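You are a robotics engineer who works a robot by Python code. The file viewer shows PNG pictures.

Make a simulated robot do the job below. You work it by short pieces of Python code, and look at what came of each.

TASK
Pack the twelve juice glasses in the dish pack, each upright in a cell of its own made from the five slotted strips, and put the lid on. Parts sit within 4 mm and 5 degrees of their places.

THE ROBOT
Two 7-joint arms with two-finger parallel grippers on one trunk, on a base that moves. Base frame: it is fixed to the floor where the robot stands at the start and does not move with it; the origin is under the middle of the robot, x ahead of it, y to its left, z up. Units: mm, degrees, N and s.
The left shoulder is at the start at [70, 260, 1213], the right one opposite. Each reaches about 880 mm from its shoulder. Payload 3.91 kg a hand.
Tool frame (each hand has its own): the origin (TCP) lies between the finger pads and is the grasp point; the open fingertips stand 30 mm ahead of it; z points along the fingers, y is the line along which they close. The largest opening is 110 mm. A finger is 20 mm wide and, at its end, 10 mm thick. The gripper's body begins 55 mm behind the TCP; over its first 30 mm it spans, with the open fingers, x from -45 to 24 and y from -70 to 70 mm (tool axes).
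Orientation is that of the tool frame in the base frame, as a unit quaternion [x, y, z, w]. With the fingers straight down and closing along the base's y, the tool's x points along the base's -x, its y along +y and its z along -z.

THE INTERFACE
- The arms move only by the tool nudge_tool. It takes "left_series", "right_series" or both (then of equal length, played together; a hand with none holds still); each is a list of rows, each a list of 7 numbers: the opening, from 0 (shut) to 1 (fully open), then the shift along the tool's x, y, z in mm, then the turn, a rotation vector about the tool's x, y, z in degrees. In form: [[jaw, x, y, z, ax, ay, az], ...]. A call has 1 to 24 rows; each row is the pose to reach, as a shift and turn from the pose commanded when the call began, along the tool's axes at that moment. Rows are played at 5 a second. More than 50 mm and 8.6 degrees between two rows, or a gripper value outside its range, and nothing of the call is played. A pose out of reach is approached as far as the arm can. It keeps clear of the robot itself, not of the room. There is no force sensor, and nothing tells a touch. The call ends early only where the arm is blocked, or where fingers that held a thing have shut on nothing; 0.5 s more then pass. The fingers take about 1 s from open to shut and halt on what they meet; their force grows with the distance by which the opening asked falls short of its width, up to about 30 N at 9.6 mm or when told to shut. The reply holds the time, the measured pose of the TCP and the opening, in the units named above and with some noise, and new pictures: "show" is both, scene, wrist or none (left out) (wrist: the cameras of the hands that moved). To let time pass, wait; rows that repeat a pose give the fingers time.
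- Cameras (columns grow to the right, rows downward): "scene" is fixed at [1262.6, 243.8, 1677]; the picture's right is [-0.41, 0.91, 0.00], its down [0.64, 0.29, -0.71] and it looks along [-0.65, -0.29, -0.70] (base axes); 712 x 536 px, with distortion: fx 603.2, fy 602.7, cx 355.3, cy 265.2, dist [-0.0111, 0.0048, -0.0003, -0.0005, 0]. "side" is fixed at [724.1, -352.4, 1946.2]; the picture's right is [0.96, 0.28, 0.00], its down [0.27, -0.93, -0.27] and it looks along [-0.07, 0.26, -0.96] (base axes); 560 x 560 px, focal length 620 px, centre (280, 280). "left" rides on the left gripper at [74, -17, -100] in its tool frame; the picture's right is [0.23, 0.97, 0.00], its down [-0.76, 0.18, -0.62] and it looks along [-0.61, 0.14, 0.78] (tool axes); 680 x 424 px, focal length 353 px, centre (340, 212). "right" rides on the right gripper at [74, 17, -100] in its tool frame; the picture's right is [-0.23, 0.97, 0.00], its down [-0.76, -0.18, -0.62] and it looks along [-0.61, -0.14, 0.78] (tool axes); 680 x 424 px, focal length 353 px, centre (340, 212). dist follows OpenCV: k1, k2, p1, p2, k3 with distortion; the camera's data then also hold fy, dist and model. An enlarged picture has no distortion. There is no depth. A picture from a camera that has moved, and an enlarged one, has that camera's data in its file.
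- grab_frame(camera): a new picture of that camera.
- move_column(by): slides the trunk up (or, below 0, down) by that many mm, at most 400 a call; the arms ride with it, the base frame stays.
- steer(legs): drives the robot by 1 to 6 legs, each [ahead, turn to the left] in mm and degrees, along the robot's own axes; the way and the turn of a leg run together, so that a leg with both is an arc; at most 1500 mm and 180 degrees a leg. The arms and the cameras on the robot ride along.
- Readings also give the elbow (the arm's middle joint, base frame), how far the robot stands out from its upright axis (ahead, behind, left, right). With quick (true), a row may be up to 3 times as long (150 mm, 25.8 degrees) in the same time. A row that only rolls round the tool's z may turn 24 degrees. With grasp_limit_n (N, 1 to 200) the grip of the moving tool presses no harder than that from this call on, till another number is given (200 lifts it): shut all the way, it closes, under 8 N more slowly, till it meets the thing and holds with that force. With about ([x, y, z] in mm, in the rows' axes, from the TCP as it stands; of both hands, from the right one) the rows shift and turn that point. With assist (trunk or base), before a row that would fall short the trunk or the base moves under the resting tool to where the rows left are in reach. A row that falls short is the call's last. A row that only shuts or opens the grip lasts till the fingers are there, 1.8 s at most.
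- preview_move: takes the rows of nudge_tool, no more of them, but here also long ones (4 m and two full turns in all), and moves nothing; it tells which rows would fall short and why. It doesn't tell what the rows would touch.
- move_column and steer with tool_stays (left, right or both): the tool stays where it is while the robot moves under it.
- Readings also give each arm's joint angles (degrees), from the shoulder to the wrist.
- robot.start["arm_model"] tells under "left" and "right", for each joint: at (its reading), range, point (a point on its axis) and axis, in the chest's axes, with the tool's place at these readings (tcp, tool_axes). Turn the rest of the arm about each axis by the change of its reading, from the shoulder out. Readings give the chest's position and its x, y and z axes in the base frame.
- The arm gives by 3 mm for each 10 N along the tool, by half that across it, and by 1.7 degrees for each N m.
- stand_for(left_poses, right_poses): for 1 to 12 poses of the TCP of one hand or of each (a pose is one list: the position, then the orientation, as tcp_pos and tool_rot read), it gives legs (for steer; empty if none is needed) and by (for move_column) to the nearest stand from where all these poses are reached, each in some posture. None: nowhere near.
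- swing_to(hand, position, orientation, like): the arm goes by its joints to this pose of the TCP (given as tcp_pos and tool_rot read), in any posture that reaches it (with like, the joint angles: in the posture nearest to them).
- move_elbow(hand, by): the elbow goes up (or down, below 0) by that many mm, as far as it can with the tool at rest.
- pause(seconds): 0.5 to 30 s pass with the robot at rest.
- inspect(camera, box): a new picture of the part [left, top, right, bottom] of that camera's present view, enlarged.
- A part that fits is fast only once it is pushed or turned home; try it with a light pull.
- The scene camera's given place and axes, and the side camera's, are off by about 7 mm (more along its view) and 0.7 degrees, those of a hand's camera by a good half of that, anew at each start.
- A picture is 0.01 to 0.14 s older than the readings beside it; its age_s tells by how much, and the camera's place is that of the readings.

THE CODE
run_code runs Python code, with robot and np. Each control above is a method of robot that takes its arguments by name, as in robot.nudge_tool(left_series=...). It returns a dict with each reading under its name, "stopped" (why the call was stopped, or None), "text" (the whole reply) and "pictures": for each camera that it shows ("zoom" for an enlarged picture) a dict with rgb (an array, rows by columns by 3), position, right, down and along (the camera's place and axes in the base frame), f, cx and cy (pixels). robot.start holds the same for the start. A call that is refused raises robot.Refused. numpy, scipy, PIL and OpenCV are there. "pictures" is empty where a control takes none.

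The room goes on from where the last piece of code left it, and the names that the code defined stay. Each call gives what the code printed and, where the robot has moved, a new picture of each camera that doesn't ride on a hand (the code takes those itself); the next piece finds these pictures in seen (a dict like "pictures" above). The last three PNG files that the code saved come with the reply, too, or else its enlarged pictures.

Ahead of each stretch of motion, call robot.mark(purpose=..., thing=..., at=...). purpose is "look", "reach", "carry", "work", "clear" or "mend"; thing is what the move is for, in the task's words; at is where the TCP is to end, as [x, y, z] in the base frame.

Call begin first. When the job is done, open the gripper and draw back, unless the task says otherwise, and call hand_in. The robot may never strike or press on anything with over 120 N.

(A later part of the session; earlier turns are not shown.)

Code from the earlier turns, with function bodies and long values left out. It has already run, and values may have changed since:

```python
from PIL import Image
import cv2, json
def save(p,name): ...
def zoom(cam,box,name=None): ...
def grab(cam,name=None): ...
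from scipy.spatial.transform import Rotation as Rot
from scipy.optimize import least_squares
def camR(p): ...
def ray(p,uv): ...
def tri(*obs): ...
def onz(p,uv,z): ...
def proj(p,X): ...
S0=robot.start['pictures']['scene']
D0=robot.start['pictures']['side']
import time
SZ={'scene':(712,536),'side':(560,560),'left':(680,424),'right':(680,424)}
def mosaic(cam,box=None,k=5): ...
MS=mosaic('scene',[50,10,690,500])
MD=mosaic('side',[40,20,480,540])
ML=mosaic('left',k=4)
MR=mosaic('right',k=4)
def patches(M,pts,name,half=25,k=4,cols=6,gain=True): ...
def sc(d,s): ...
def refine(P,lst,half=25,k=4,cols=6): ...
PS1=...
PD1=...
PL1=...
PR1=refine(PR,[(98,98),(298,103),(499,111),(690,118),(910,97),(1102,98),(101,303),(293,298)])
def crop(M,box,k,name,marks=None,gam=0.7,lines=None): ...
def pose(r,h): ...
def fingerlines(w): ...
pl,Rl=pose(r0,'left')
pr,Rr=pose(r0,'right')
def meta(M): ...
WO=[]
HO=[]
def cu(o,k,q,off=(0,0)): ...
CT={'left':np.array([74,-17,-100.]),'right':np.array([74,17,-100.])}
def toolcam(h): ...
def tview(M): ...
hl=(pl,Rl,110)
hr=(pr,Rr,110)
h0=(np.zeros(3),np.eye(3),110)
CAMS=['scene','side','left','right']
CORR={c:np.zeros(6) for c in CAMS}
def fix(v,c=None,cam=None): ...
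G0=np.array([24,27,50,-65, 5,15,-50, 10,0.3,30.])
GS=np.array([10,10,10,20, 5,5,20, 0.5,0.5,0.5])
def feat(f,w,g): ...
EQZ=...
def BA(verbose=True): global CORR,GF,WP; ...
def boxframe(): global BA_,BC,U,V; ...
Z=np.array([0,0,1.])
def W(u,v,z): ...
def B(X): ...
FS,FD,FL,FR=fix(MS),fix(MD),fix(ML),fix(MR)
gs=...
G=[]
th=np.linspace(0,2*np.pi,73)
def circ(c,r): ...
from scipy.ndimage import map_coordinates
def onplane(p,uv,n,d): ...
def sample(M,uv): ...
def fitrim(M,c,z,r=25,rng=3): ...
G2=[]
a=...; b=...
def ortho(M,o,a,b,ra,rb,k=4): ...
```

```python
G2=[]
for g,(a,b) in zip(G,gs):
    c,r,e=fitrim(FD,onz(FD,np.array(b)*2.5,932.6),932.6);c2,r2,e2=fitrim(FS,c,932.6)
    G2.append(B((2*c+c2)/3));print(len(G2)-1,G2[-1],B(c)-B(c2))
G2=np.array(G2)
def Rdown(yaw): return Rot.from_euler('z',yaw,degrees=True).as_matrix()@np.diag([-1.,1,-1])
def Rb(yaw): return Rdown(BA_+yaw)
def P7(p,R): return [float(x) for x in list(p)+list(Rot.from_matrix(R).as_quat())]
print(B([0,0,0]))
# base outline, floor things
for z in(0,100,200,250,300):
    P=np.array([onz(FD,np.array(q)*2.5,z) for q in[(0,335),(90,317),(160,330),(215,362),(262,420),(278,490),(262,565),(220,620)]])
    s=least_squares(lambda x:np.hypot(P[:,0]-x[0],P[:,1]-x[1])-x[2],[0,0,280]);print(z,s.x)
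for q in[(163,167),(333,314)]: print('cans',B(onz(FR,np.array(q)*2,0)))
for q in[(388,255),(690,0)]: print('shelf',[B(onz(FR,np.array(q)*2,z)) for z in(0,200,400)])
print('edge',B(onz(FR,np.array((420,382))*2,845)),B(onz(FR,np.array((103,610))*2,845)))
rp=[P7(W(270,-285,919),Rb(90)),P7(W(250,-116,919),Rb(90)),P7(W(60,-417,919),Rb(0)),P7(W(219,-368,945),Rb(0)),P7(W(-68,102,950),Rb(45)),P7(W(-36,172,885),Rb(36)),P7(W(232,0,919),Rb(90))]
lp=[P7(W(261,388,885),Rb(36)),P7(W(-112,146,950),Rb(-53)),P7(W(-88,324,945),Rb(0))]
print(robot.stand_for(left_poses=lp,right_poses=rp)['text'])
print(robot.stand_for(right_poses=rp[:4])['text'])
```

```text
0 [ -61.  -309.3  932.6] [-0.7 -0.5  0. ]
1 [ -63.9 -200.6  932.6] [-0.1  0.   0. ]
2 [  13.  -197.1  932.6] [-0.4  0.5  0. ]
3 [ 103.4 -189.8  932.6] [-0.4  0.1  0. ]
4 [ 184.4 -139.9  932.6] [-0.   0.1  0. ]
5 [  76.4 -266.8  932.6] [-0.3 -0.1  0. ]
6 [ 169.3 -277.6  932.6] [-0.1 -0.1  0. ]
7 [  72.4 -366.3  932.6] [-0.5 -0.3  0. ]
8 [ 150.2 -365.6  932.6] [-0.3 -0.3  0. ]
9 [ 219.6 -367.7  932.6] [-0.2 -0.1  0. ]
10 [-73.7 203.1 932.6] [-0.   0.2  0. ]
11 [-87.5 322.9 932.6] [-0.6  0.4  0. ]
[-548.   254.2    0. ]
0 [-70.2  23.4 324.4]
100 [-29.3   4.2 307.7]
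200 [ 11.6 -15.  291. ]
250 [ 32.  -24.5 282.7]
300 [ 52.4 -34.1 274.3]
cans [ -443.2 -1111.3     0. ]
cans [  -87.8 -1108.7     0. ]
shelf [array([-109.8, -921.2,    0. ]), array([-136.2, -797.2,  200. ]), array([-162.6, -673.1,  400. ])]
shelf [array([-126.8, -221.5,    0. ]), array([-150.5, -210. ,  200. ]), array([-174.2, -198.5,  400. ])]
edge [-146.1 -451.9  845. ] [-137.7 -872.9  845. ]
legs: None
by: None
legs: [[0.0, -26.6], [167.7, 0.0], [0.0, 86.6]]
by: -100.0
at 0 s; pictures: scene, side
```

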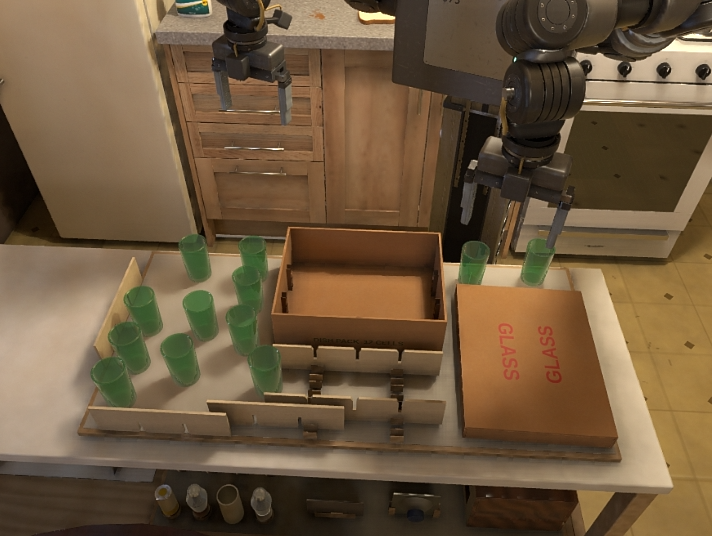

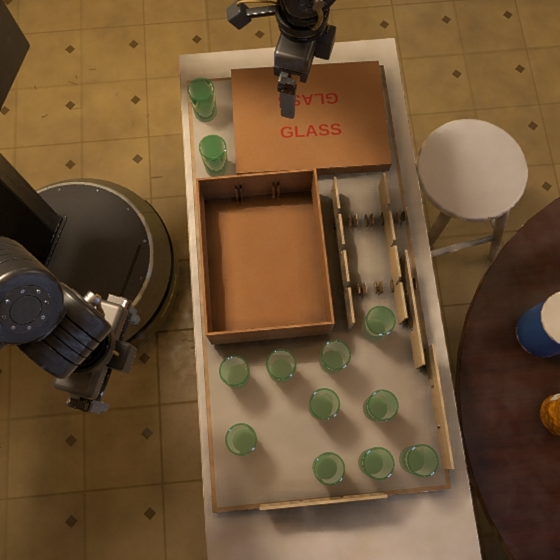

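```python
AM=robot.start['arm_model']
def rod(a,t):
    K=np.array([[0,-a[2],a[1]],[a[2],0,-a[0]],[-a[1],a[0],0]]);return np.eye(3)+np.sin(t)*K+(1-np.cos(t))*K@K
KM={h:dict(q0=np.array(AM[h]['at']),P=np.array(AM[h]['point']),A=np.array(AM[h]['axis'])/np.linalg.norm(AM[h]['axis'],axis=1)[:,None],rg=np.array(AM[h]['range']),t=np.array(AM[h]['tcp']),R=np.array(AM[h]['tool_axes']).T) for h in AM}
def fk(h,q):
    m=KM[h];R=np.eye(3);t=np.zeros(3);Ps=[];As=[]
    for i in range(7):
        Ps.append(R@m['P'][i]+t);As.append(R@m['A'][i])
        Ri=rod(m['A'][i],np.radians(q[i]-m['q0'][i]));t=t+R@(m['P'][i]-Ri@m['P'][i]);R=R@Ri
    return R@m['t']+t,R@m['R'],np.array(Ps),np.array(As)
def ik(h,p,R,q,it=60,margin=2,null=0.0):
    q=np.array(q,float);rg=KM[h]['rg']+[margin,-margin]
    for k in range(it):
        t,Rt,Ps,As=fk(h,q);e=np.r_[(p-t)/300,Rot.from_matrix(R@Rt.T).as_rotvec()]
        if np.linalg.norm(e)<3e-4: break
        J=np.vstack([np.cross(As,t-Ps).T/300,As.T]);free=np.ones(7)
        for _ in range(3):
            Jf=J*free;dq=np.degrees(Jf.T@np.linalg.solve(Jf@Jf.T+1e-3*np.eye(6),e))
            bad=((q>=rg[:,1])&(dq>0))|((q<=rg[:,0])&(dq<0))
            if not bad.any():break
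            free[bad]=0
        q=np.clip(q+dq*min(1,12/(np.abs(dq).max()+1e-9)),rg[:,0],rg[:,1])
    return q,np.linalg.norm(e)*300
for h in KM:
    P=KM[h]['P'];print(h,np.linalg.norm(P[3]-P[1]),np.linalg.norm(P[5]-P[3]))
    print([(e,round(np.linalg.norm(fk(h,np.r_[KM[h]['q0'][:3],e,KM[h]['q0'][4:]])[2][5]-P[1]))) for e in(2,10,20,30,40,60,100,140)])
def chest(u,v,hd,z): return W(u,v,z),Rot.from_euler('z',BA_+hd,degrees=True).as_matrix()
def track(h,C,seq,q=None,show=True):
    q=KM[h]['q0'] if q is None else q
    p,R,_,_=fk(h,q);p=C[0]+C[1]@p;R=C[1]@R;yaw=np.degrees(np.arctan2(-R[1,0],-R[0,0]))-BA_;out=[]
    for n,pp,yy in seq:
        pp=W(*pp);N=int(max(np.linalg.norm(pp-p)/50,abs(yy-yaw)/15))+1;em=0
        for s in np.linspace(0,1,N+1)[1:]:
            q,e=ik(h,C[1].T@(p+(pp-p)*s-C[0]),C[1].T@Rb(yaw+(yy-yaw)*s),q);em=max(e,em)
        p,yaw=pp,yy;out.append(em)
        if show: print(n,q,round(em,1),round(e,1),'elbow',B(C[0]+C[1]@fk(h,q)[2][3]))
    return out
for sgn in(90,-90):
    print(sgn);track('right',chest(-455,0,0,1150),[('A',(142,0,919),sgn),('A2',(-34,0,1030),sgn),('B',(232,0,919),sgn),('Bup',(232,0,1030),sgn),('C',(250,-116,919),sgn),('Cup',(250,-116,1030),sgn),('c',(0,68,923),0),('D',(270,-285,919),sgn),('Dup',(270,-285,1030),sgn),('E',(60,-417,919),0),('g9',(220,-368,945),0),('cell',(-68,102,950),45)])
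```

```text
left 379.6128159058911 254.59524740261745
[(2, 625), (10, 627), (20, 626), (30, 620), (40, 610), (60, 576), (100, 464), (140, 309)]
right 379.65469837735446 254.60475250866784
[(2, 625), (10, 627), (20, 626), (30, 620), (40, 610), (60, 576), (100, 464), (140, 309)]
90
A [ 108.8  -10.3 -126.5   64.   -60.6   33.5   77.1] 0.0 0.0 elbow [ -31.1 -167.9 1251.4]
A2 [ 123.1    1.1 -102.6  108.   -67.9   27.8  108.6] 0.0 0.0 elbow [ -64.1 -237.  1351.4]
B [ 100.7  -21.  -145.    29.7  -58.5   53.9   63. ] 19.2 19.2 elbow [ -39.7 -107.9 1189.6]
Bup [ 112.   -21.  -145.    32.1  -63.4   62.    60.4] 27.8 27.8 elbow [ -54.1 -107.9 1256.5]
C [  98.5  -12.5 -145.    24.9  -66.4   55.1   46. ] 23.0 11.4 elbow [ -19.9 -160.9 1179.2]
Cup [ 109.4  -12.6 -145.    27.6  -74.8   62.3   40.6] 24.9 24.9 elbow [ -32.1 -160.3 1247.7]
c [ 101.   -13.5 -100.7   71.5  -82.    18.4  170. ] 48.4 48.4 elbow [ -30.  -141.9 1213.2]
D [  96.5    1.2 -145.    19.7  -70.8   54.5   25.9] 16.8 16.8 elbow [  -6.1 -250.3 1168. ]
Dup [ 106.7    1.  -145.    21.3  -82.    57.3   17.6] 29.0 29.0 elbow [ -15.2 -249.1 1234.5]
E [ 106.6   52.4 -110.1   97.5  -82.     9.1  134. ] 3.0 0.0 elbow [-138.7 -542.  1212.7]
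g9 [ 102.7   18.7 -123.1   37.2  -82.    30.2  107. ] 0.1 0.0 elbow [ -23.8 -356.9 1214.3]
cell [105.7 -14.9 -94.   95.5 -80.4  14.3 156.1] 0.1 0.0 elbow [ -40.4 -132.6 1244.9]
-90
A [  68.4  -21.    22.4   29.6  -82.  -113.   170. ] 248.4 87.1 elbow [ -42.3 -135.5 1045.2]
A2 [  86.6  -21.    27.6    4.   -82.  -113.   170. ] 237.4 237.4 elbow [ -25.8 -137.9 1156.6]
B [ 78.1 -18.6   1.5  17.  -43.2 -97.7 150.9] 198.0 0.0 elbow [ -27.7 -139.9 1106.5]
Bup [  89.3  -19.7   10.8   13.6  -41.2 -106.9  149.5] 0.1 0.0 elbow [ -26.7 -138.1 1176.3]
C [  77.2   -8.3    9.8   19.3  -61.4 -103.   156.7] 0.1 0.1 elbow [ -12.6 -210.5 1096.6]
Cup [  89.4   -8.8   19.3   12.   -60.6 -112.3  157.3] 0.1 0.1 elbow [  -9.5 -212.1 1175.8]
c [  78.   -21.    25.9    4.   -82.  -113.   101.7] 154.1 154.1 elbow [ -29.1 -137.1 1103.3]
D [ 84.    7.9   0.4   5.7 -58.2 -89.5 140.3] 122.2 0.1 elbow [  -9.3 -312.4 1141.6]
Dup [  93.4    7.3   10.3    4.   -55.4 -103.   137.9] 0.1 0.0 elbow [ -13.1 -313.8 1203. ]
E [  78.5   25.    26.7    4.   -82.  -113.    55.8] 132.4 132.4 elbow [ -49.3 -432.3 1109.9]
g9 [ 85.9  16.8   9.1   4.  -82.  -98.1  64.7] 102.7 10.8 elbow [ -23.1 -374.2 1154.8]
cell [  77.6  -21.    30.     4.   -82.  -113.    56.3] 226.5 226.5 elbow [ -29.  -138.9 1099.2]
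at 0 s; pictures: none, as the robot has not moved
```

```python
print('fridge',onz(FS,proj(MS,onz(S0,(195,243),0))[0],0),'counter',onz(S0,(400,228),0),onz(S0,(680,258),0))
seeds=[np.array(s,float) for s in([110,5,-120,70,-60,35,70],[120,40,-90,120,-60,20,30],[110,0,-130,50,-50,45,-50])]
def feas(h,C,p,yaw,margin=7):
    for s in seeds:
        q,e=ik(h,C[1].T@(W(*p)-C[0]),C[1].T@Rb(yaw),s,40,margin)
        if e<.5 and q[3]>35 and q[2]<-30: return q
    return None
T1=[('right',p,y) for p,y in[((232,0,919),90),((270,-285,919),90),((270,-285,1000),90),((60,-417,919),180),((-34,0,1020),90),((0,-68,1020),180),((0,68,1020),180),((220,-368,945),90),((220,-368,1050),90)]]
T2=[('right',p,y) for p,y in[((-64,-200,1050),135),((-61,-309,1050),135),((-68,-102,1050),135),((68,102,950),135),((220,-368,945),135),((220,-368,1050),135),((184,-140,945),135)]]+[('left',p,y) for p,y in[((-88,323,1050),-135),((-74,203,1050),-135),((-68,102,1050),-135),((68,102,950),-135)]]
T3=[('right',(110,158,885),90),('right',(122,0,990),180),('left',(115,402,885),-90),('left',(-122,0,990),0),('left',(115,402,885),-270),('left',(-122,0,990),-180),('right',(-122,0,990),0),('left',(122,0,990),-180)]
t=time.time()
for v0 in(40,100):
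  for hd in(0,10,20):
    for z in(1213,1330):
        C=chest(-458,v0,hd,z)
        print(v0,hd,z,*[''.join('.' if feas(h,C,p,y) is not None else 'X' for h,p,y in T) for T in(T1,T2,T3)])
print(time.time()-t)
```

```text
fridge [ -104.8 -1073.5     0. ] counter [-562.4 -372.4    0. ] [-854.7  719.     0. ]
40 0 1213 XXX.....X .....X.X... X.......
40 0 1330 XXX....X. ....X..X... X.......
40 10 1213 ......... XXX........ ...X.XXX
40 10 1330 .X....... XXX........ ...X.X.X
40 20 1213 ...X....X XXX..X....X ...X.XXX
40 20 1330 ......... XXX.......X ..XXXXXX
100 0 1213 XXX....XX ....XX.X... X..X.XXX
100 0 1330 XXX....XX ....XX.X... X..X.X.X
100 10 1213 .XX.....X XXX..X....X ...X.XXX
100 10 1330 .XX...... XXX.......X ...X.XXX
100 20 1213 ....XX..X XXX..X...XX ...X.XXX
100 20 1330 ......... X.X......XX ...X.XXX
4.13513445854187
at 0 s; pictures: none, as the robot has not moved
```

```python
for v0 in(20,50,80):
  for hd in(0,3,6,13):
    for z in(1150,1250,1350):
        C=chest(-458,v0,hd,z)
        print(v0,hd,z,*[''.join('.' if feas(h,C,p,y,4) is not None else 'X' for h,p,y in T) for T in(T1,T2,T3)])
C=chest(-458,50,4,1250)
for h,p,y in T2+T3: print(h,p,y,feas(h,C,p,y,4))
```

```text
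20 0 1150 XXX.....X .....X..... X.......
20 0 1250 XXX...... .......X... X.......
20 0 1350 XXX....X. ....X...... X.......
20 3 1150 XXX.....X .....X..... X.......
20 3 1250 XXX...... ........... X.......
20 3 1350 XXX...... ........... X.......
20 6 1150 .XX.....X .....X..... X......X
20 6 1250 XX....... X.......... X......X
20 6 1350 XXX...... ........... X......X
20 13 1150 ........X XX...X..... .......X
20 13 1250 ......... XXX........ .......X
20 13 1350 ......... X.......... .......X
50 0 1150 XXX.....X .....X..... X.......
50 0 1250 XXX...... .......X... X.......
50 0 1350 XXX....X. ....X...... X.......
50 3 1150 XXX.....X .....X..... X......X
50 3 1250 XXX...... ........... X......X
50 3 1350 XXX...... ........... X......X
50 6 1150 .XX.....X .....X..... .......X
50 6 1250 .XX...... X.......... .......X
50 6 1350 XXX...... ........... X......X
50 13 1150 ........X XXX..X..... ...X.XXX
50 13 1250 ......... XXX........ ...X.XXX
50 13 1350 ......... X.X........ ...X.X.X
80 0 1150 XXX....XX ....XX..... X......X
80 0 1250 XXX....XX ....XX.X... X......X
80 0 1350 XXX....XX ....XX..... X......X
80 3 1150 .XX.....X .....X..... .......X
80 3 1250 XXX...... ........... .......X
80 3 1350 XXX....X. ....X...... X......X
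80 6 1150 .XX.....X .....X..... ......XX
80 6 1250 .XX...... X.X........ ...X.X.X
80 6 1350 XXX...... ........... ...X.X.X
80 13 1150 ...X....X XXX..X..... ...X.XXX
80 13 1250 ......... XXX........ ...X.XXX
80 13 1350 .X....... X.X.......X ...X.X.X
right (-64, -200, 1050) 135 [ 125.3   41.  -124.3  139.9  -64.2    9.7   52.2]
right (-61, -309, 1050) 135 [ 133.    59.1 -133.2  135.6  -72.1   11.1   29.1]
right (-68, -102, 1050) 135 [ 121.1   24.4 -117.   137.   -60.8   10.2   67.4]
right (68, 102, 950) 135 [ 105.6   -9.3 -126.6   81.4  -53.1   20.8   51.4]
right (220, -368, 945) 135 [ 100.5   28.9 -143.    50.8  -54.8   35.9  -11.9]
right (220, -368, 1050) 135 [ 110.7   28.  -143.    50.4  -66.7   40.8  -18.6]
right (184, -140, 945) 135 [ 106.5   13.5 -141.4   75.   -46.7   26.7   23.7]
left (-88, 323, 1050) -135 [ 124.4   35.1 -123.7  137.1  -61.7   10.2   47.3]
left (-74, 203, 1050) -135 [ 120.4   15.9 -115.8  130.1  -58.9   12.2   61.8]
left (-68, 102, 1050) -135 [ 118.7    1.2 -111.1  119.   -58.7   15.8   67.8]
left (68, 102, 950) -135 [ 107.    -5.5 -128.4   86.2  -50.9   19.3   43.6]
right (110, 158, 885) 90 None
right (122, 0, 990) 180 [ 115.    -0.6 -140.    85.9  -41.    28.1    1.6]
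left (115, 402, 885) -90 [  98.9   26.  -135.    78.4  -50.8   15.5   50.7]
left (-122, 0, 990) 0 [ 117.3  -19.  -115.2  112.6  -49.1   11.7 -144. ]
left (115, 402, 885) -270 [  99.2   25.7 -135.8   78.5  -50.1   15.8 -128.9]
left (-122, 0, 990) -180 [ 116.1  -18.5 -114.1  112.5  -51.1   11.4   35.6]
right (-122, 0, 990) 0 [ 125.4   -6.4 -132.1  134.6  -34.2   -0.4 -139.3]
left (122, 0, 990) -180 None
at 0 s; pictures: none, as the robot has not moved
```

```python
tgt=W(-462,15,0)[:2]; cur=np.array([0.,-1.]); d=tgt-cur; a1=np.degrees(np.arctan2(d[1],d[0])); legs=[[0,float(a1)],[float(np.linalg.norm(d)),0],[0,float(BA_+12.5-a1)]]
print(tgt,legs)
def mark(p,t,at): robot.mark(purpose=p,thing=t,at=[float(round(x,1)) for x in at])
mark('reach','slotted strips',W(142,0,919))
r=robot.steer(legs=legs); print(r['text']); print(B(r['chest position']))
```

```text
[ 167.9 -190.9] [[0, -48.52800790012889], [253.4673890813456, 0], [0, 82.57315948005981]]
time: 7.4
left_tcp_pos: [558.8, 305.4, 1141.0]
left_tool_rot: [-0.298, 0.955, -0.001, 0.0]
left_gripper_width: 110.0
left_joint angles: [121.8, 13.6, -115.5, 72.5, -83.8, 34.4, 143.8]
left_elbow: [312.2, 303.3, 1400.6]
right_tcp_pos: [734.0, -156.1, 1141.9]
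right_tool_rot: [-0.298, 0.955, -0.001, -0.001]
right_gripper_width: 109.9
right_joint angles: [130.2, 38.9, -112.8, 109.5, -83.8, 30.0, 156.1]
right_elbow: [705.4, -399.2, 1405.7]
trunk travel left (down, up): [-723.0, 217.0]
robot x, y, heading: [175.5, -187.4, 34.6]
stands out: [653.0, 284.0, 405.0, 550.0]
chest position: [170.0, -186.2, 1214.3]
chest axes: [[0.8221, 0.5694, -0.0002], [-0.5694, 0.8221, -0.0008], [-0.0002, 0.0008, 1.0]]
[-458.3   18.6 1214.3]
at 7 s; pictures: scene, side
```

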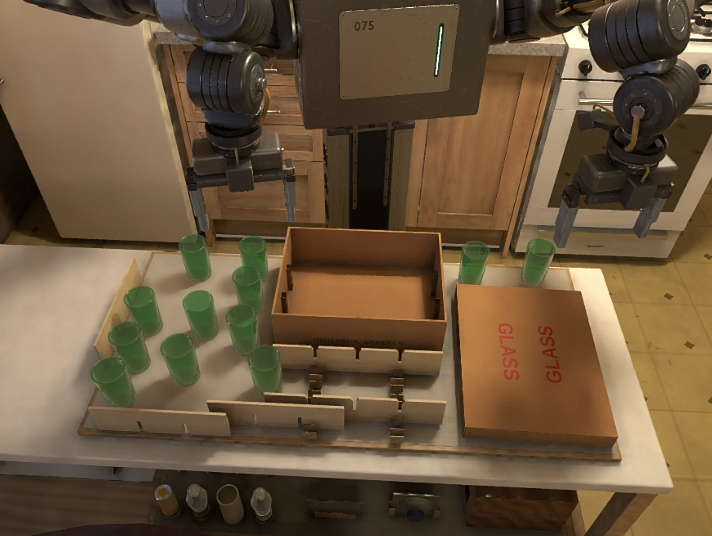

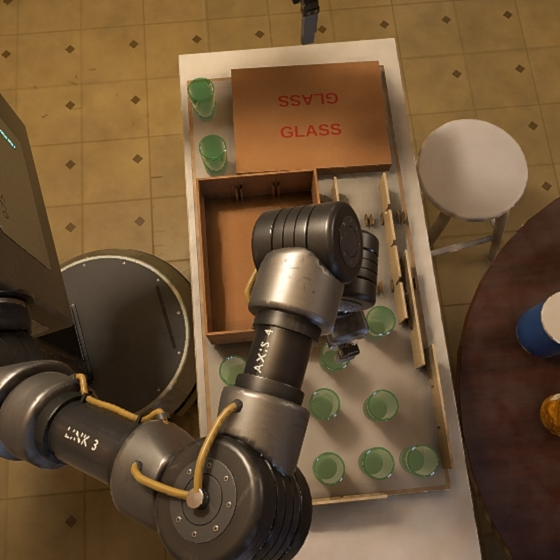

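```python
def shot(cam,X,half=60):
    W_,H_=SZ[cam]
    if cam in('scene','side'): base=fix({'scene':S0,'side':D0}[cam],cam=cam)
    else: base=fix(grab(cam),cam=cam)
    uv=proj(base,X)[0]; hw=half;hh=half*H_/W_
    x0=int(np.clip(uv[0]-hw,0,W_-2*hw));y0=int(np.clip(uv[1]-hh,0,H_-2*hh))
    p=zoom(cam,[x0,y0,int(x0+2*hw),int(y0+2*hh)]);p['cam']=cam;return p
FEATS=[('r',a,b) for a in(-1,1) for b in(-2,-1,1,2)]+[('h',a,b) for a in(-1,1) for b in(-1,1)]
def full(p): return [0,0,p['rgb'].shape[1],p['rgb'].shape[0]]
for i in range(3):
    rr=robot.grab_frame(camera='right');print(rr.get('right_tcp_pos'),rr.get('right_tool_rot'),rr['pictures']['right']['position'])
print(rr.keys())
ims=[];HV={}
for h in('right','left'):
    p_,R_=pose(r,h);v=shot('scene',p_-30*R_[:,2],75);f=fix(v);HV[h]=v
    ims.append(crop(v,full(v),1.2,None,marks=[proj(f,p_+R_@feat(k,110,GF))[0] for k in FEATS if k[0]=='h' or k[1]<0],lines=[proj(f,p_+l@R_.T) for l in fingerlines(110)]))
Image.fromarray(np.hstack(ims)).save('z1.png')
MR1=mosaic('right',[0,0,680,320],3);ML1=mosaic('left',[0,0,680,320],3)
crop(MR1,full(MR1),.75,'z2.png',marks=proj(fix(MR1),np.array(list(WP.values()))))
crop(ML1,full(ML1),.75,'z3.png',marks=proj(fix(ML1),np.array(list(WP.values()))));
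```

```text
None None [ 664.7 -184.7 1243.6]
None None [ 664.7 -184.7 1243.6]
None None [ 664.7 -184.7 1243.6]
dict_keys(['stopped', 'text', 'taken', 'pictures'])
at 7 s; pictures: z1.png, z2.png, z3.png
```

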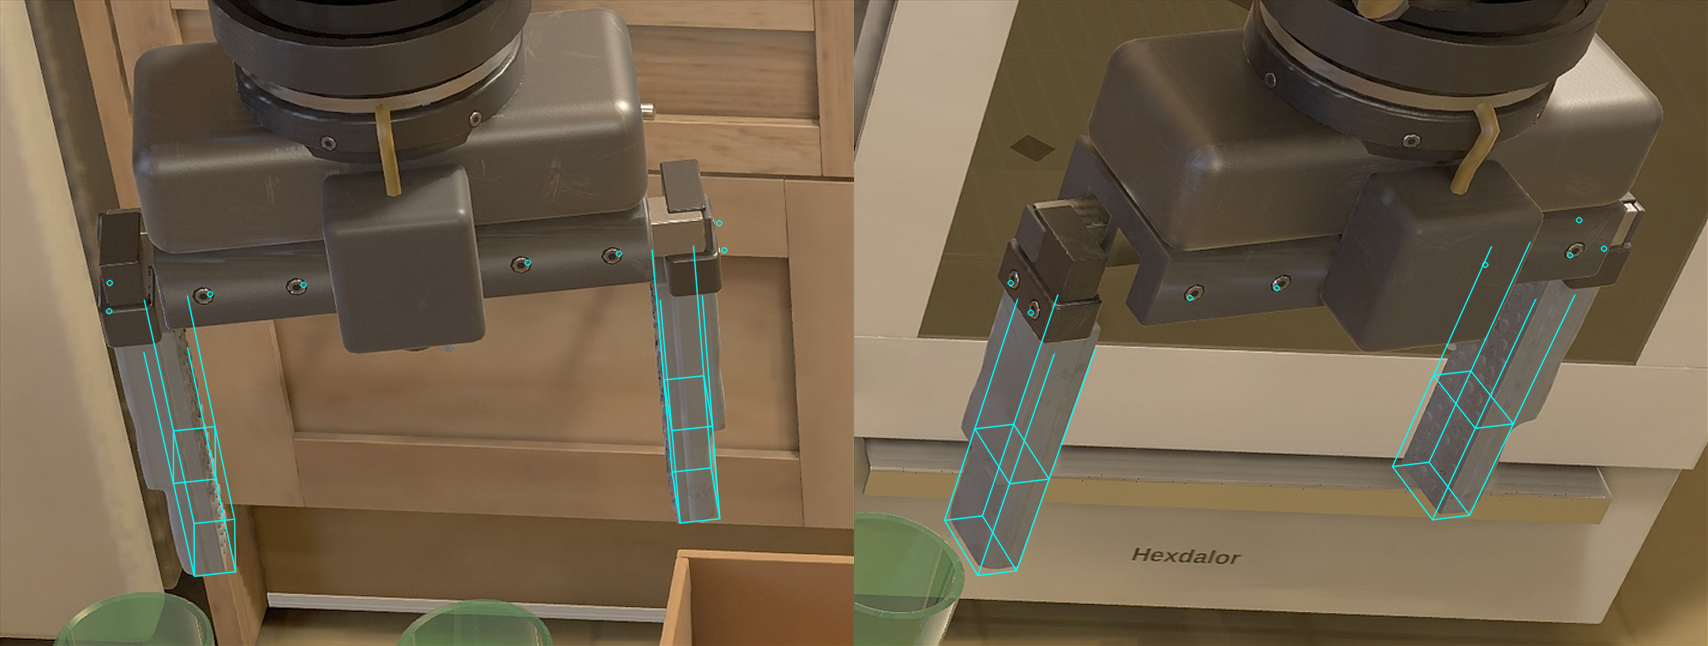

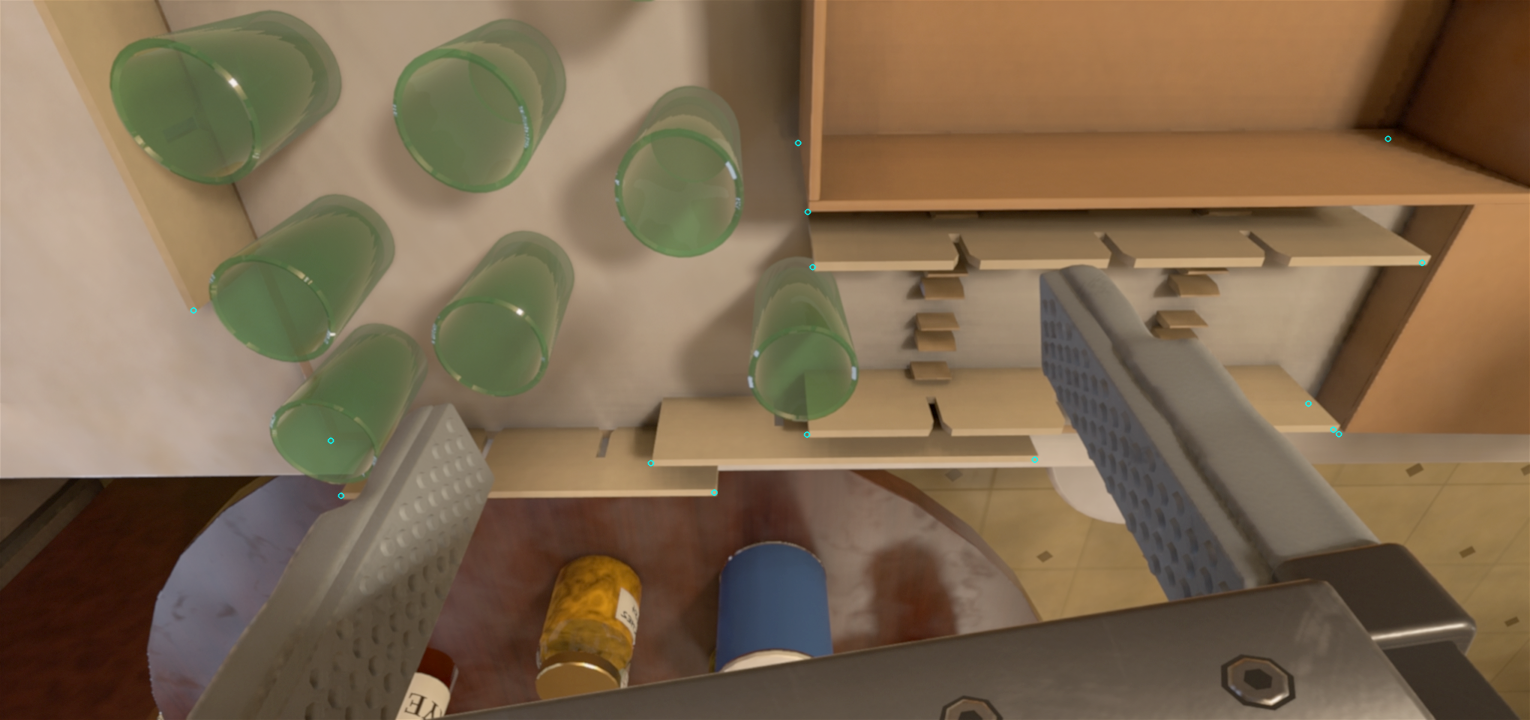

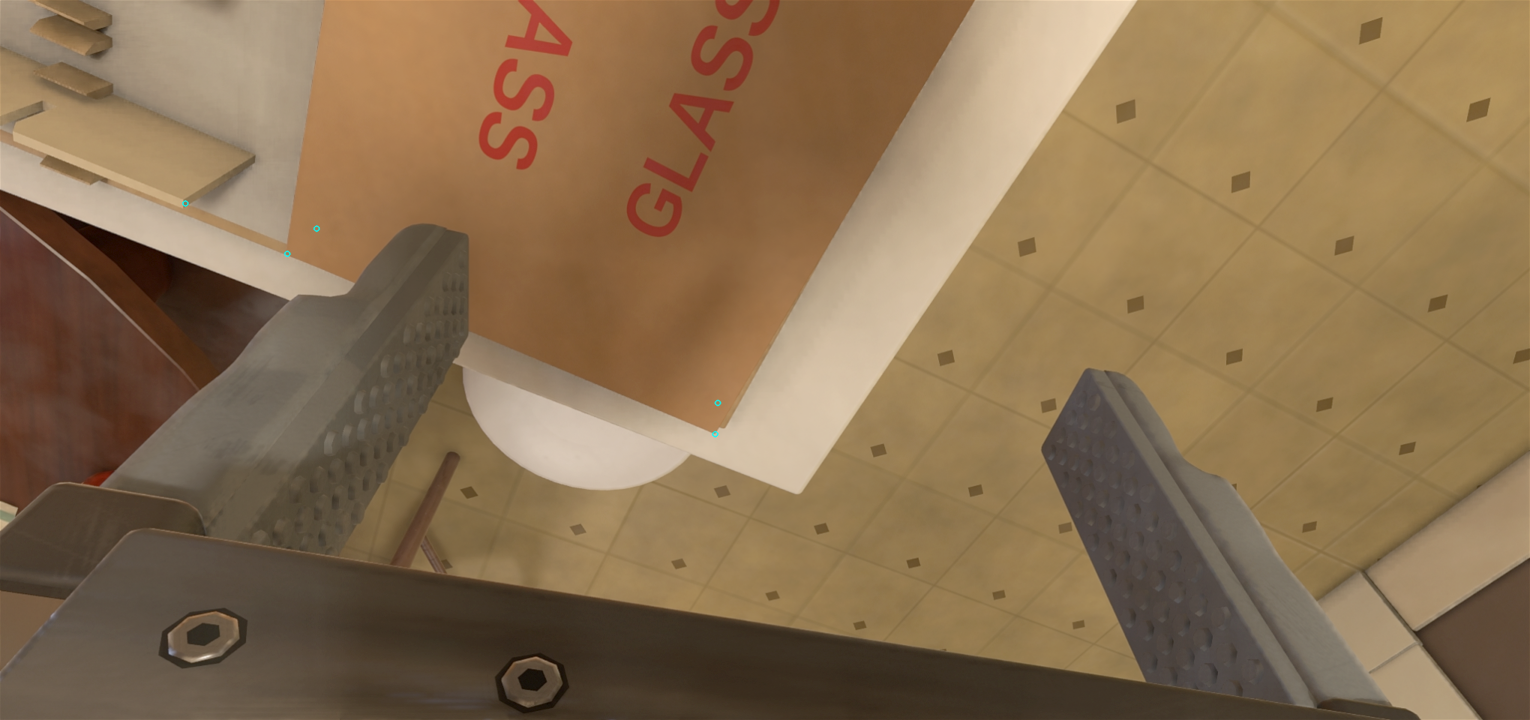

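```python
PR2={n:proj(fix(MR1),WP[n])[0] for n in['bFR','bFRb','AR','AL','BR','BL','CR','CL','DL','EF']}
PL2={n:proj(fix(ML1),WP[n])[0] for n in['BL','lFR','lFL']}
patches(MR1,PR2,'z1.png');patches(ML1,PL2,'z2.png')
```

```text
at 7 s; pictures: z1.png, z2.png
```

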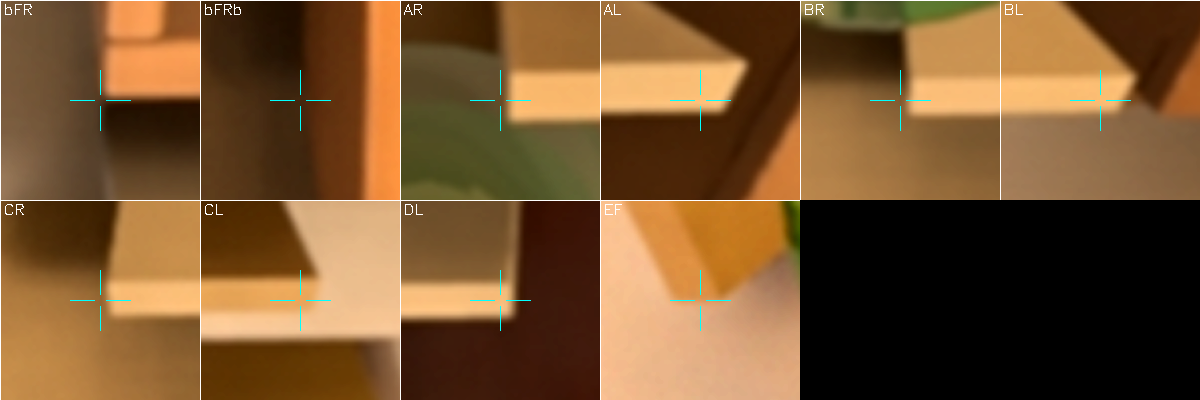

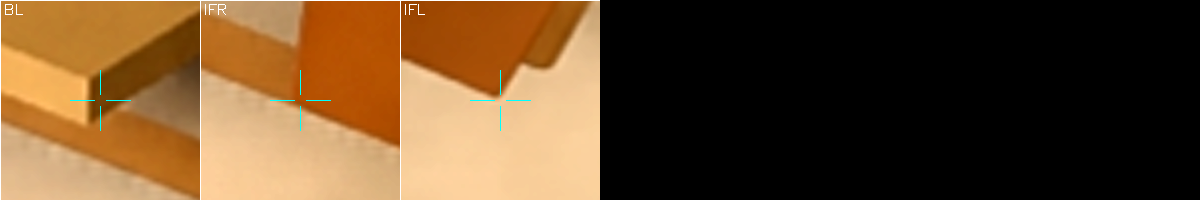

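```python
for n,uv in refine(PR2,[(105,97),None,(509,96),(736,87),(909,95),(1126,92),(109,298),(315,295),(513,301),(698,298)]).items(): WO.append((meta(MR1),n,uv,1.))
for n,uv in refine(PL2,[(90,101),(292,104),(499,99)]).items(): WO.append((meta(ML1),n,uv,1.))
hr1=(*pose(r,'right'),110);hl1=(*pose(r,'left'),110)
for q,f in[((203,296),('r',-1,-2)),((296,287),('r',-1,-1)),((521,264),('r',-1,1)),((612,256),('r',-1,2))]: HO.append((meta(HV['right']),hr1,f,np.array(q)/1.2,1.2))
for q,f in[((1193,292),('r',-1,-2)),((1281,283),('r',-1,-1)),((1575,249),('r',-1,2)),((1014,278),('h',1,-1)),((1035,308),('h',-1,-1))]: HO.append((meta(HV['left']),hl1,f,(np.array(q)-[854,0])/1.2,1.2))
def BA(verbose=True,sp=.5,sr=.07):
    global CORR,GF,WP
    names=sorted({o[1] for o in WO}); X0=[WP[n] for n in names]
    keys=sorted({tuple(o[0]['position']) for o in WO if o[0]['cam'] in CT}|{tuple(o[1][0]) for o in HO if o[0]['cam'] not in CT})
    n0=34+3*len(names)
    x0=np.concatenate([CORR[c] for c in CAMS]+[GF,np.ravel(X0),np.zeros(6*len(keys))])
    def res(x,det=False):
        C={c:x[6*i:6*i+6] for i,c in enumerate(CAMS)};g=x[24:34];X=dict(zip(names,x[34:n0].reshape(-1,3)));N=dict(zip(keys,x[n0:].reshape(-1,6)));r=[];cache={}
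        NR={k:Rot.from_rotvec(np.radians(N[k][3:])).as_matrix() for k in keys}
        def fv(v):
            key=(v['cam'],tuple(v['position']),v['cx'],v['cy'],v['f'])
            if key not in cache:
                w=fix(v,C[v['cam']]);k=tuple(v['position'])
                if k in N:
                    t=w['position']+125*w['along'];w={**w,'position':t+N[k][:3]+NR[k]@(w['position']-t),**{a:NR[k]@w[a] for a in('right','down','along')}}
                cache[key]=w
            return cache[key]
        for v,n,uv,s in WO:
            e=proj(fv(v),X[n])[0]-uv; r.append(e/s)
            if det and np.abs(e/s).max()>1.5: print(v['cam'],n,e)
        for v,(p,R,w),f,uv,s in HO:
            k=tuple(p)
            if k in N: p=p+N[k][:3];R=NR[k]@R
            e=proj(fv(v),p+R@feat(f,w,g))[0]-uv; r.append(e/s)
            if det and np.abs(e/s).max()>1.5: print(v['cam'],f,e)
        for c in CAMS: r.append(C[c]/np.array([5,5,8,.5,.5,.5])/(1 if c in('scene','side') else .6))
        r.append((g-G0)/GS)
        for k in keys: r.append(N[k]/np.array([sp]*3+[sr]*3))
        for grp in EQZ:
            z=np.array([X[n][2] for n in grp if n in X]); r.append((z-z.mean())/0.2)
        for n in names:
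            if n[-1]=='b' and n[:-1] in X: r.append((X[n][:2]-X[n[:-1]][:2])/0.2)
        return np.concatenate(r)
    s=least_squares(res,x0,loss='soft_l1',f_scale=2,x_scale='jac',max_nfev=25); x=s.x
    res(x,True); CORR={c:x[6*i:6*i+6] for i,c in enumerate(CAMS)};GF=x[24:34];WP=dict(zip(names,x[34:n0].reshape(-1,3)))
    with np.printoptions(precision=2):
        print('cost',s.cost,len(s.fun),len(x));print(CORR,GF)
        for k,n in zip(keys,x[n0:].reshape(-1,6)): print(np.array(k),n)
BA();boxframe();print(BC,BA_)
for n in WP: print(n,B(WP[n]))
FS,FD=fix(MS),fix(MD)
```

```text
cost 27.17729177783794 341 157
{'scene': array([ 1.12,  2.79, -5.68, -0.34,  0.25, -0.4 ]), 'side': array([ 0.28, -2.92,  4.96,  0.14,  0.05, -0.05]), 'left': array([-3.89,  1.11,  3.87,  0.01,  0.14,  0.04]), 'right': array([ 4.03, -3.7 , -2.68,  0.15,  0.12,  0.53])} [ 23.14  25.22  45.96 -64.     5.48  16.32 -48.92   9.82   0.68  29.94]
[ 407.4 -280.2 1242.6] [-0.06  0.7   0.21  0.04  0.    0.01]
[ 481.8 -296.3 1141.2] [-0.11  0.14  0.4  -0.   -0.   -0.  ]
[ 506.4  250.5 1242.7] [-0.01 -0.26 -0.23 -0.02  0.02 -0.03]
[ 525.9  168.6 1242.1] [-0.14 -0.42 -0.02 -0.07 -0.02  0.04]
[ 558.8  305.4 1141. ] [-0.45  0.35  0.86 -0.   -0.01  0.  ]
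[ 599.   184.6 1142. ] [-0.05  0.09 -0.38  0.01  0.    0.  ]
[ 664.7 -184.7 1243.6] [ 0.21  0.1  -0.71 -0.01 -0.03 -0.04]
[ 734.  -156.1 1141.9] [ 0.66 -0.84 -0.05  0.01  0.01 -0.01]
[603.1 -35.5   0. ] 21.53988459630646
AL [142. 135. 911.]
AR [ 141.9 -134.9  910.9]
BL [231.8 134.8 910.9]
BR [ 232.  -134.9  910.9]
CL [249.5 -14.6 910.9]
CR [ 249.6 -216.5  910.9]
DL [ 270.  -183.9  911.1]
DR [ 269.8 -385.8  911.1]
EF [ 160.  -416.3  911.1]
EN [ -41.6 -416.2  911.1]
bFL [106.1 139.9 942.6]
bFLb [106.  139.8 850.9]
bFR [ 105.9 -139.7  942.7]
bFRb [ 105.9 -139.7  851. ]
bNL [-105.9  139.9  942.6]
bNR [-106.1 -140.   942.5]
bNRb [-106. -140.  851.]
lFL [260.6 387.8 882.2]
lFLb [260.7 387.7 850.9]
lFR [255.2 164.4 882.2]
lFRb [255.2 164.5 851. ]
lNL [-30.7 395.2 882.2]
lNR [-36.4 172.3 882.2]
tFR [ 277.1 -419.9  849.4]
tNR [-121.9 -420.   848.9]
at 7 s; pictures: none, as the robot has not moved
```

```python
G2=[]
for g,(a,b) in zip(G,gs):
    c,_,e=fitrim(FD,onz(FD,np.array(b)*2.5,932.6),932.6);c2,r2,e2=fitrim(FS,c,932.6);G2.append(B((2*c+c2)/3))
G2=np.array(G2)
CMD={'right':[np.array([734.4,-156.5,1141.5]),Rdown(34.68),110.],'left':[np.array([558.6,305.4,1141.9]),Rdown(34.68),110.]}
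LAST=r
def yawof(R,ref=0): y=np.degrees(np.arctan2(-R[1,0]-R[0,1],-R[0,0]+R[1,1]))-BA_; return (y-ref+180)%360-180+ref
YAW={h:yawof(CMD[h][1]) for h in CMD}
def cur(h): return np.r_[B(CMD[h][0]),yawof(CMD[h][1],YAW[h]),CMD[h][2]]
def plan(start,wps,acc=450,vmax=225,wmax=40,jerk=None):
    """wps: (u,v,z,yaw,open,blend,vlimit of the segment leading there)"""
    P=[np.array(start,float)]+[np.array(w[:5],float) for w in wps];pts=[P[0]];vl=[vmax];last=P[0]
    for i in range(1,len(P)):
        bl=wps[i-1][5] if len(wps[i-1])>5 else 0;v=wps[i-1][6] if len(wps[i-1])>6 else vmax
        if bl>0 and i<len(P)-1:
            l0=np.linalg.norm((P[i]-last)[:3]);l1=np.linalg.norm((P[i+1]-P[i])[:3]);nb=wps[i][5] if len(wps[i])>5 else 0
            a=P[i]+(last-P[i])*min(1,bl/max(l0,1e-6));b=P[i]+(P[i+1]-P[i])*min(.5 if nb>0 else 1,bl/max(l1,1e-6))
        else: a=b=P[i]
        for s in np.linspace(0,1,61)[1:]: pts.append(last+(a-last)*s);vl.append(v)
        if a is not b:
            for s in np.linspace(0,1,41)[1:]: pts.append((1-s)**2*a+2*s*(1-s)*P[i]+s*s*b);vl.append(min(vmax,np.sqrt(1.6*acc*bl)))
        last=b
    pts=np.array(pts);vl=np.array(vl,float);d=np.diff(pts,axis=0)
    ds=np.maximum(np.maximum(np.linalg.norm(d[:,:3],axis=1),np.abs(d[:,3])*vmax/wmax),1e-6)
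    v=vl.copy();v[0]=v[-1]=0
    for i in range(len(ds)): v[i+1]=min(v[i+1],np.sqrt(v[i]**2+2*acc*ds[i]))
    for i in range(len(ds))[::-1]: v[i]=min(v[i],np.sqrt(v[i+1]**2+2*acc*ds[i]))
    T=np.r_[0,np.cumsum(2*ds/(v[:-1]+v[1:]+1e-9))];n=max(1,int(np.ceil(T[-1]/.2)))
    return np.array([[np.interp(t,T,pts[:,j]) for j in range(5)] for t in np.linspace(0,T[-1],n+1)[1:]])
def torows(h,S):
    p,R,_=CMD[h]
    return [[float(np.clip(s[4]/110,0,1))]+[float(x) for x in R.T@(W(*s[:3])-p)]+[float(x) for x in np.degrees(Rot.from_matrix(R.T@Rb(s[3])).as_rotvec())] for s in S]
def report(r,h):
    p,R=pose(r,h);c=cur(h)
    tilt=np.degrees([R[:,2]@U,R[:,2]@V])
    print(h,'t',r['time'],'pos',B(p),'err',B(p)-c[:3],'yaw %.2f'%yawof(R,c[3]),'tilt %.2f %.2f'%tuple(tilt),'w',r[h+'_gripper_width'],'q',np.round(r[h+'_joint angles']),'chest',r['chest position'][2],'STOP '+str(r['stopped']) if r['stopped'] else '')
def play(learn=.4,**kw):
    global LAST
    S={h:np.array(kw.pop(h)) for h in('left','right') if h in kw}
    r=robot.nudge_tool(**{h+'_series':torows(h,S[h]) for h in S},**kw);LAST=r
    for h in S:
        s=S[h][-1];CMD[h]=[W(*s[:3]),Rb(s[3]),float(s[4])];YAW[h]=s[3];report(r,h)
        p,R=pose(r,h);k=1 if r['stopped'] else learn
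        CMD[h][0]=CMD[h][0]+k*(p-CMD[h][0]);CMD[h][1]=Rot.from_rotvec(k*Rot.from_matrix(R@CMD[h][1].T).as_rotvec()).as_matrix()@CMD[h][1]
    if r['stopped']: print(r['text']);raise RuntimeError('stopped')
    return r
def preview(**S):
    r=robot.preview_move(**{h+'_series':torows(h,S[h]) for h in S});print(r['text'][:700]);return r
def go(h,wps,learn=.4,**kw):
    S=plan(cur(h),wps);assert len(S)<=24,len(S)
    return play(learn,**{h:S},**kw)
S=plan(cur('right'),[(142,0,975,90,20,30),(142,0,917,90,20,0,100)]);print(S)
pv=preview(right=list(S)+[(142,0,1025,90,0),(-34,0,1025,90,0),(-34,0,921,90,0)]);print(pv.keys())
```

```text
[[  78.9 -157.7 1138.3   14.6  108.3]
 [  82.4 -148.9 1129.1   18.8  103.3]
 [  88.2 -134.3 1114.1   25.8   95.2]
 [  94.6 -118.5 1097.8   33.3   86.4]
 [ 100.9 -102.8 1081.4   40.9   77.5]
 [ 107.2  -87.  1065.1   48.4   68.7]
 [ 113.5  -71.2 1048.7   56.    59.8]
 [ 119.8  -55.4 1032.3   63.5   51. ]
 [ 126.2  -39.6 1016.    71.1   42.2]
 [ 132.2  -24.5 1000.3   78.3   33.7]
 [ 136.6  -13.5  988.    83.5   27.6]
 [ 140.6   -3.4  968.1   88.4   21.9]
 [ 142.     0.   943.6   90.    20. ]
 [ 142.     0.   925.    90.    20. ]
 [ 142.     0.   917.    90.    20. ]]
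every row is in reach
dict_keys(['stopped', 'text', 'every row is in reach', 'pictures'])
at 7 s; pictures: scene, side
```

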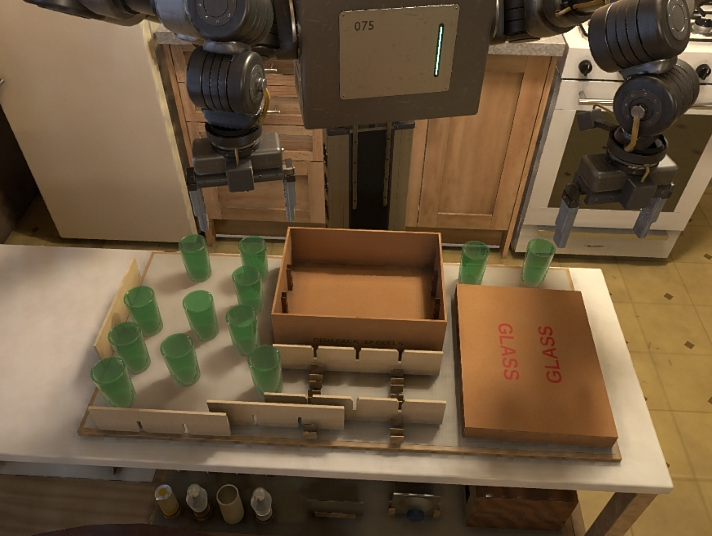

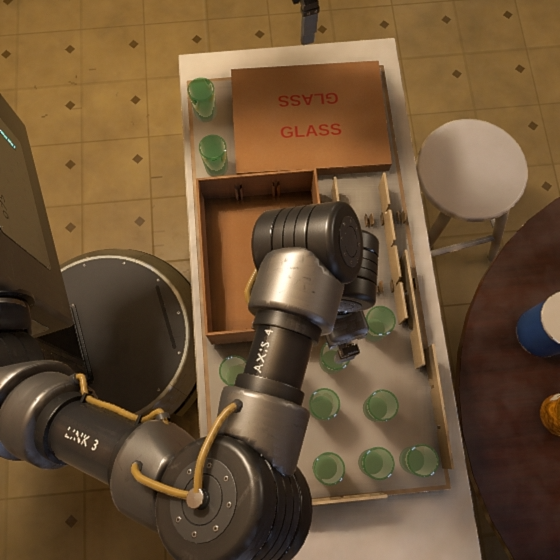

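```python
mark('reach','long slotted strip',W(142,0,917))
r=go('right',[(142,0,990,90,20,30),(142,0,917,90,20,0,90)])
def stripl(c,ax,L,z0):
    n=np.cross(Z,ax);out=[]
    for s in(-2,2): out.append(np.array([c+ax*a*L/2+n*s+Z*z for a,z in[(-1,z0),(1,z0),(1,z0+60),(-1,z0+60),(-1,z0)]]))
    return out
def dens(l,n=20): return np.vstack([np.linspace(a,b,n) for a,b in zip(l[:-1],l[1:])])
def ov(v,L,k=1.,name=None):
    f=fix(v);ls=[]
    for l in L:
        l=dens(l);ok=(l-f['position'])@f['along']>20
        idx=np.where(ok)[0]
        for seg in np.split(idx,np.where(np.diff(idx)>1)[0]+1):
            if len(seg)>1: ls.append(proj(f,l[seg]))
    return crop(v,full(v),k,name,lines=ls)
def hand(h,r=None):
    r=r or LAST;p,R=pose(r,h);return [p+l@R.T for l in fingerlines(r[h+'_gripper_width'])]
def side(ims,name):
    H=max(i.shape[0] for i in ims);Image.fromarray(np.hstack([np.pad(i,((0,H-i.shape[0]),(0,0),(0,0))) for i in ims])).save(name)
def hcam(h): v=grab(h);v['cam']=h;return v
L=hand('right')+stripl(W(142,0,0),V,270,851)
side([ov(shot('scene',W(142,0,910),70),L),ov(hcam('right'),L,1.3)],'z1.png')
```

```text
right t 11.0 pos [143.5  -1.6 917.1] err [ 1.5 -1.6  0.1] yaw 89.97 tilt -0.19 -0.13 w 19.1 q [ 104.   12. -126.   84.  -59.   17.   85.] chest 1213.0
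at 11 s; pictures: scene, side, z1.png
```

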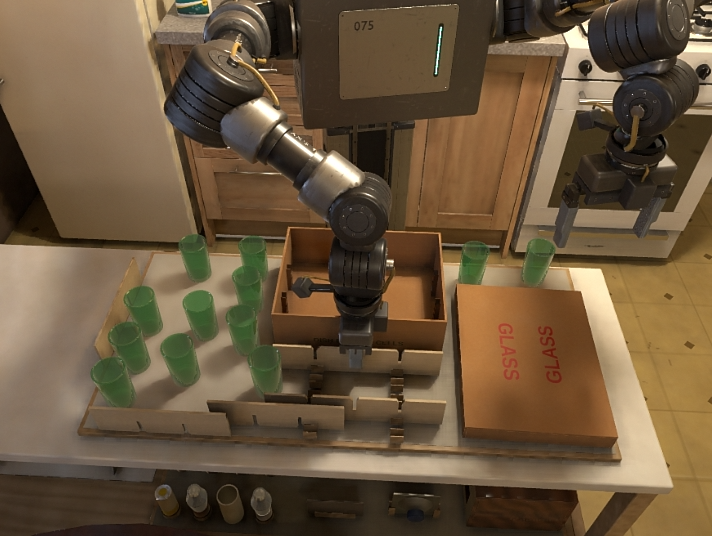

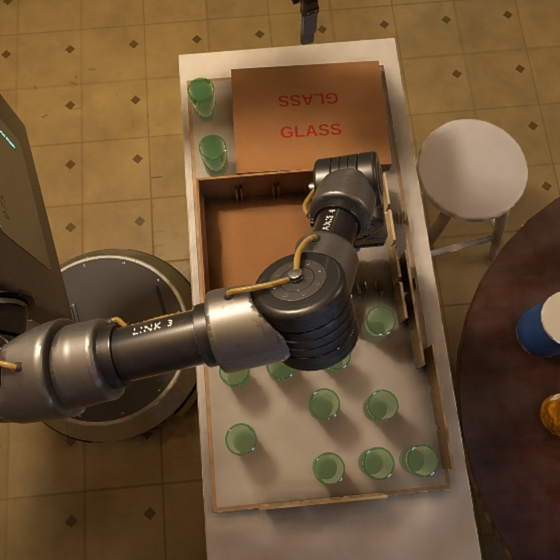

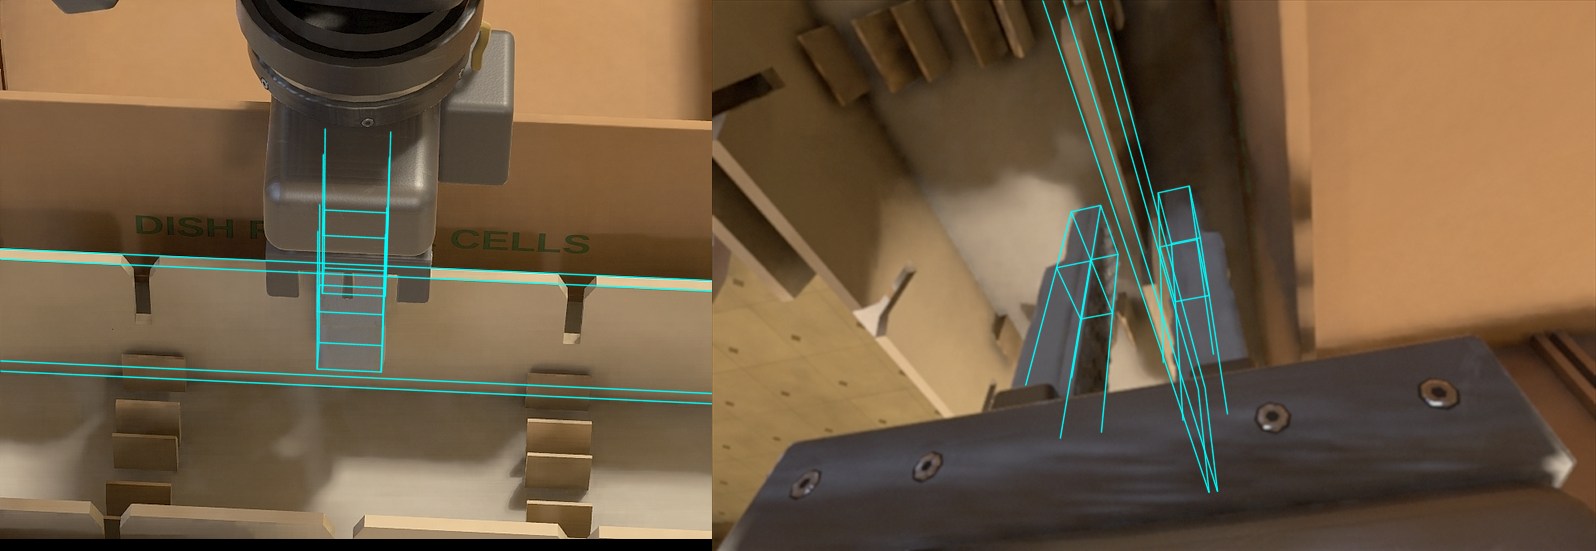

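```python
r=play(right=[(141.8,0.2,917,90,0)],grasp_limit_n=30)
mark('carry','long slotted strip',W(-34,0,921))
r=go('right',[(141.8,0.2,945,90,0,0,90),(141.8,0.2,1040,90,0,25),(-34,0.2,1040,90,0,20),(-34,0.2,1014,90,0,0,80)])
def corners(c,ax,L,z0):
    n=np.cross(Z,ax)
    return {f'{a}{s}{t}':c+ax*(L/2 if a=='p' else -L/2)+n*(2 if s=='+' else -2)+Z*(z0+(60 if t=='t' else 0)) for a in'pm' for s in'+-' for t in'tb'}
def boxl():
    L=[np.array([W(a*s,b*t,942.6) for s,t in[(1,1),(1,-1),(-1,-1),(-1,1),(1,1)]]) for a,b in[(106,140),(102,136)]]
    return L
p_=B(pose(r,'right')[0]);L=stripl(W(-34,0,0),V,270,948)+boxl()
VS=[shot('scene',W(-34,-125,965),60),shot('scene',W(-34,125,965),60),shot('side',W(-34,-125,965),47),shot('side',W(-34,125,965),47)]
side([ov(v,L) for v in VS[:2]],'z1.png');side([ov(v,L) for v in VS[2:]]+[ov(hcam('right'),L)],'z2.png')
```

```text
right t 11.8 pos [142.6  -0.7 917.1] err [ 0.8 -0.9  0.1] yaw 89.97 tilt -0.19 -0.13 w 3.3 q [ 104.   12. -126.   84.  -59.   17.   86.] chest 1213.0 
right t 14.7 pos [ -34.3   -0.7 1016.5] err [-0.3 -0.9  2.5] yaw 90.06 tilt 0.00 0.00 w 3.3 q [ 117.   16. -111.  126.  -64.   13.  122.] chest 1213.5
at 15 s; pictures: scene, side, z1.png, z2.png
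```

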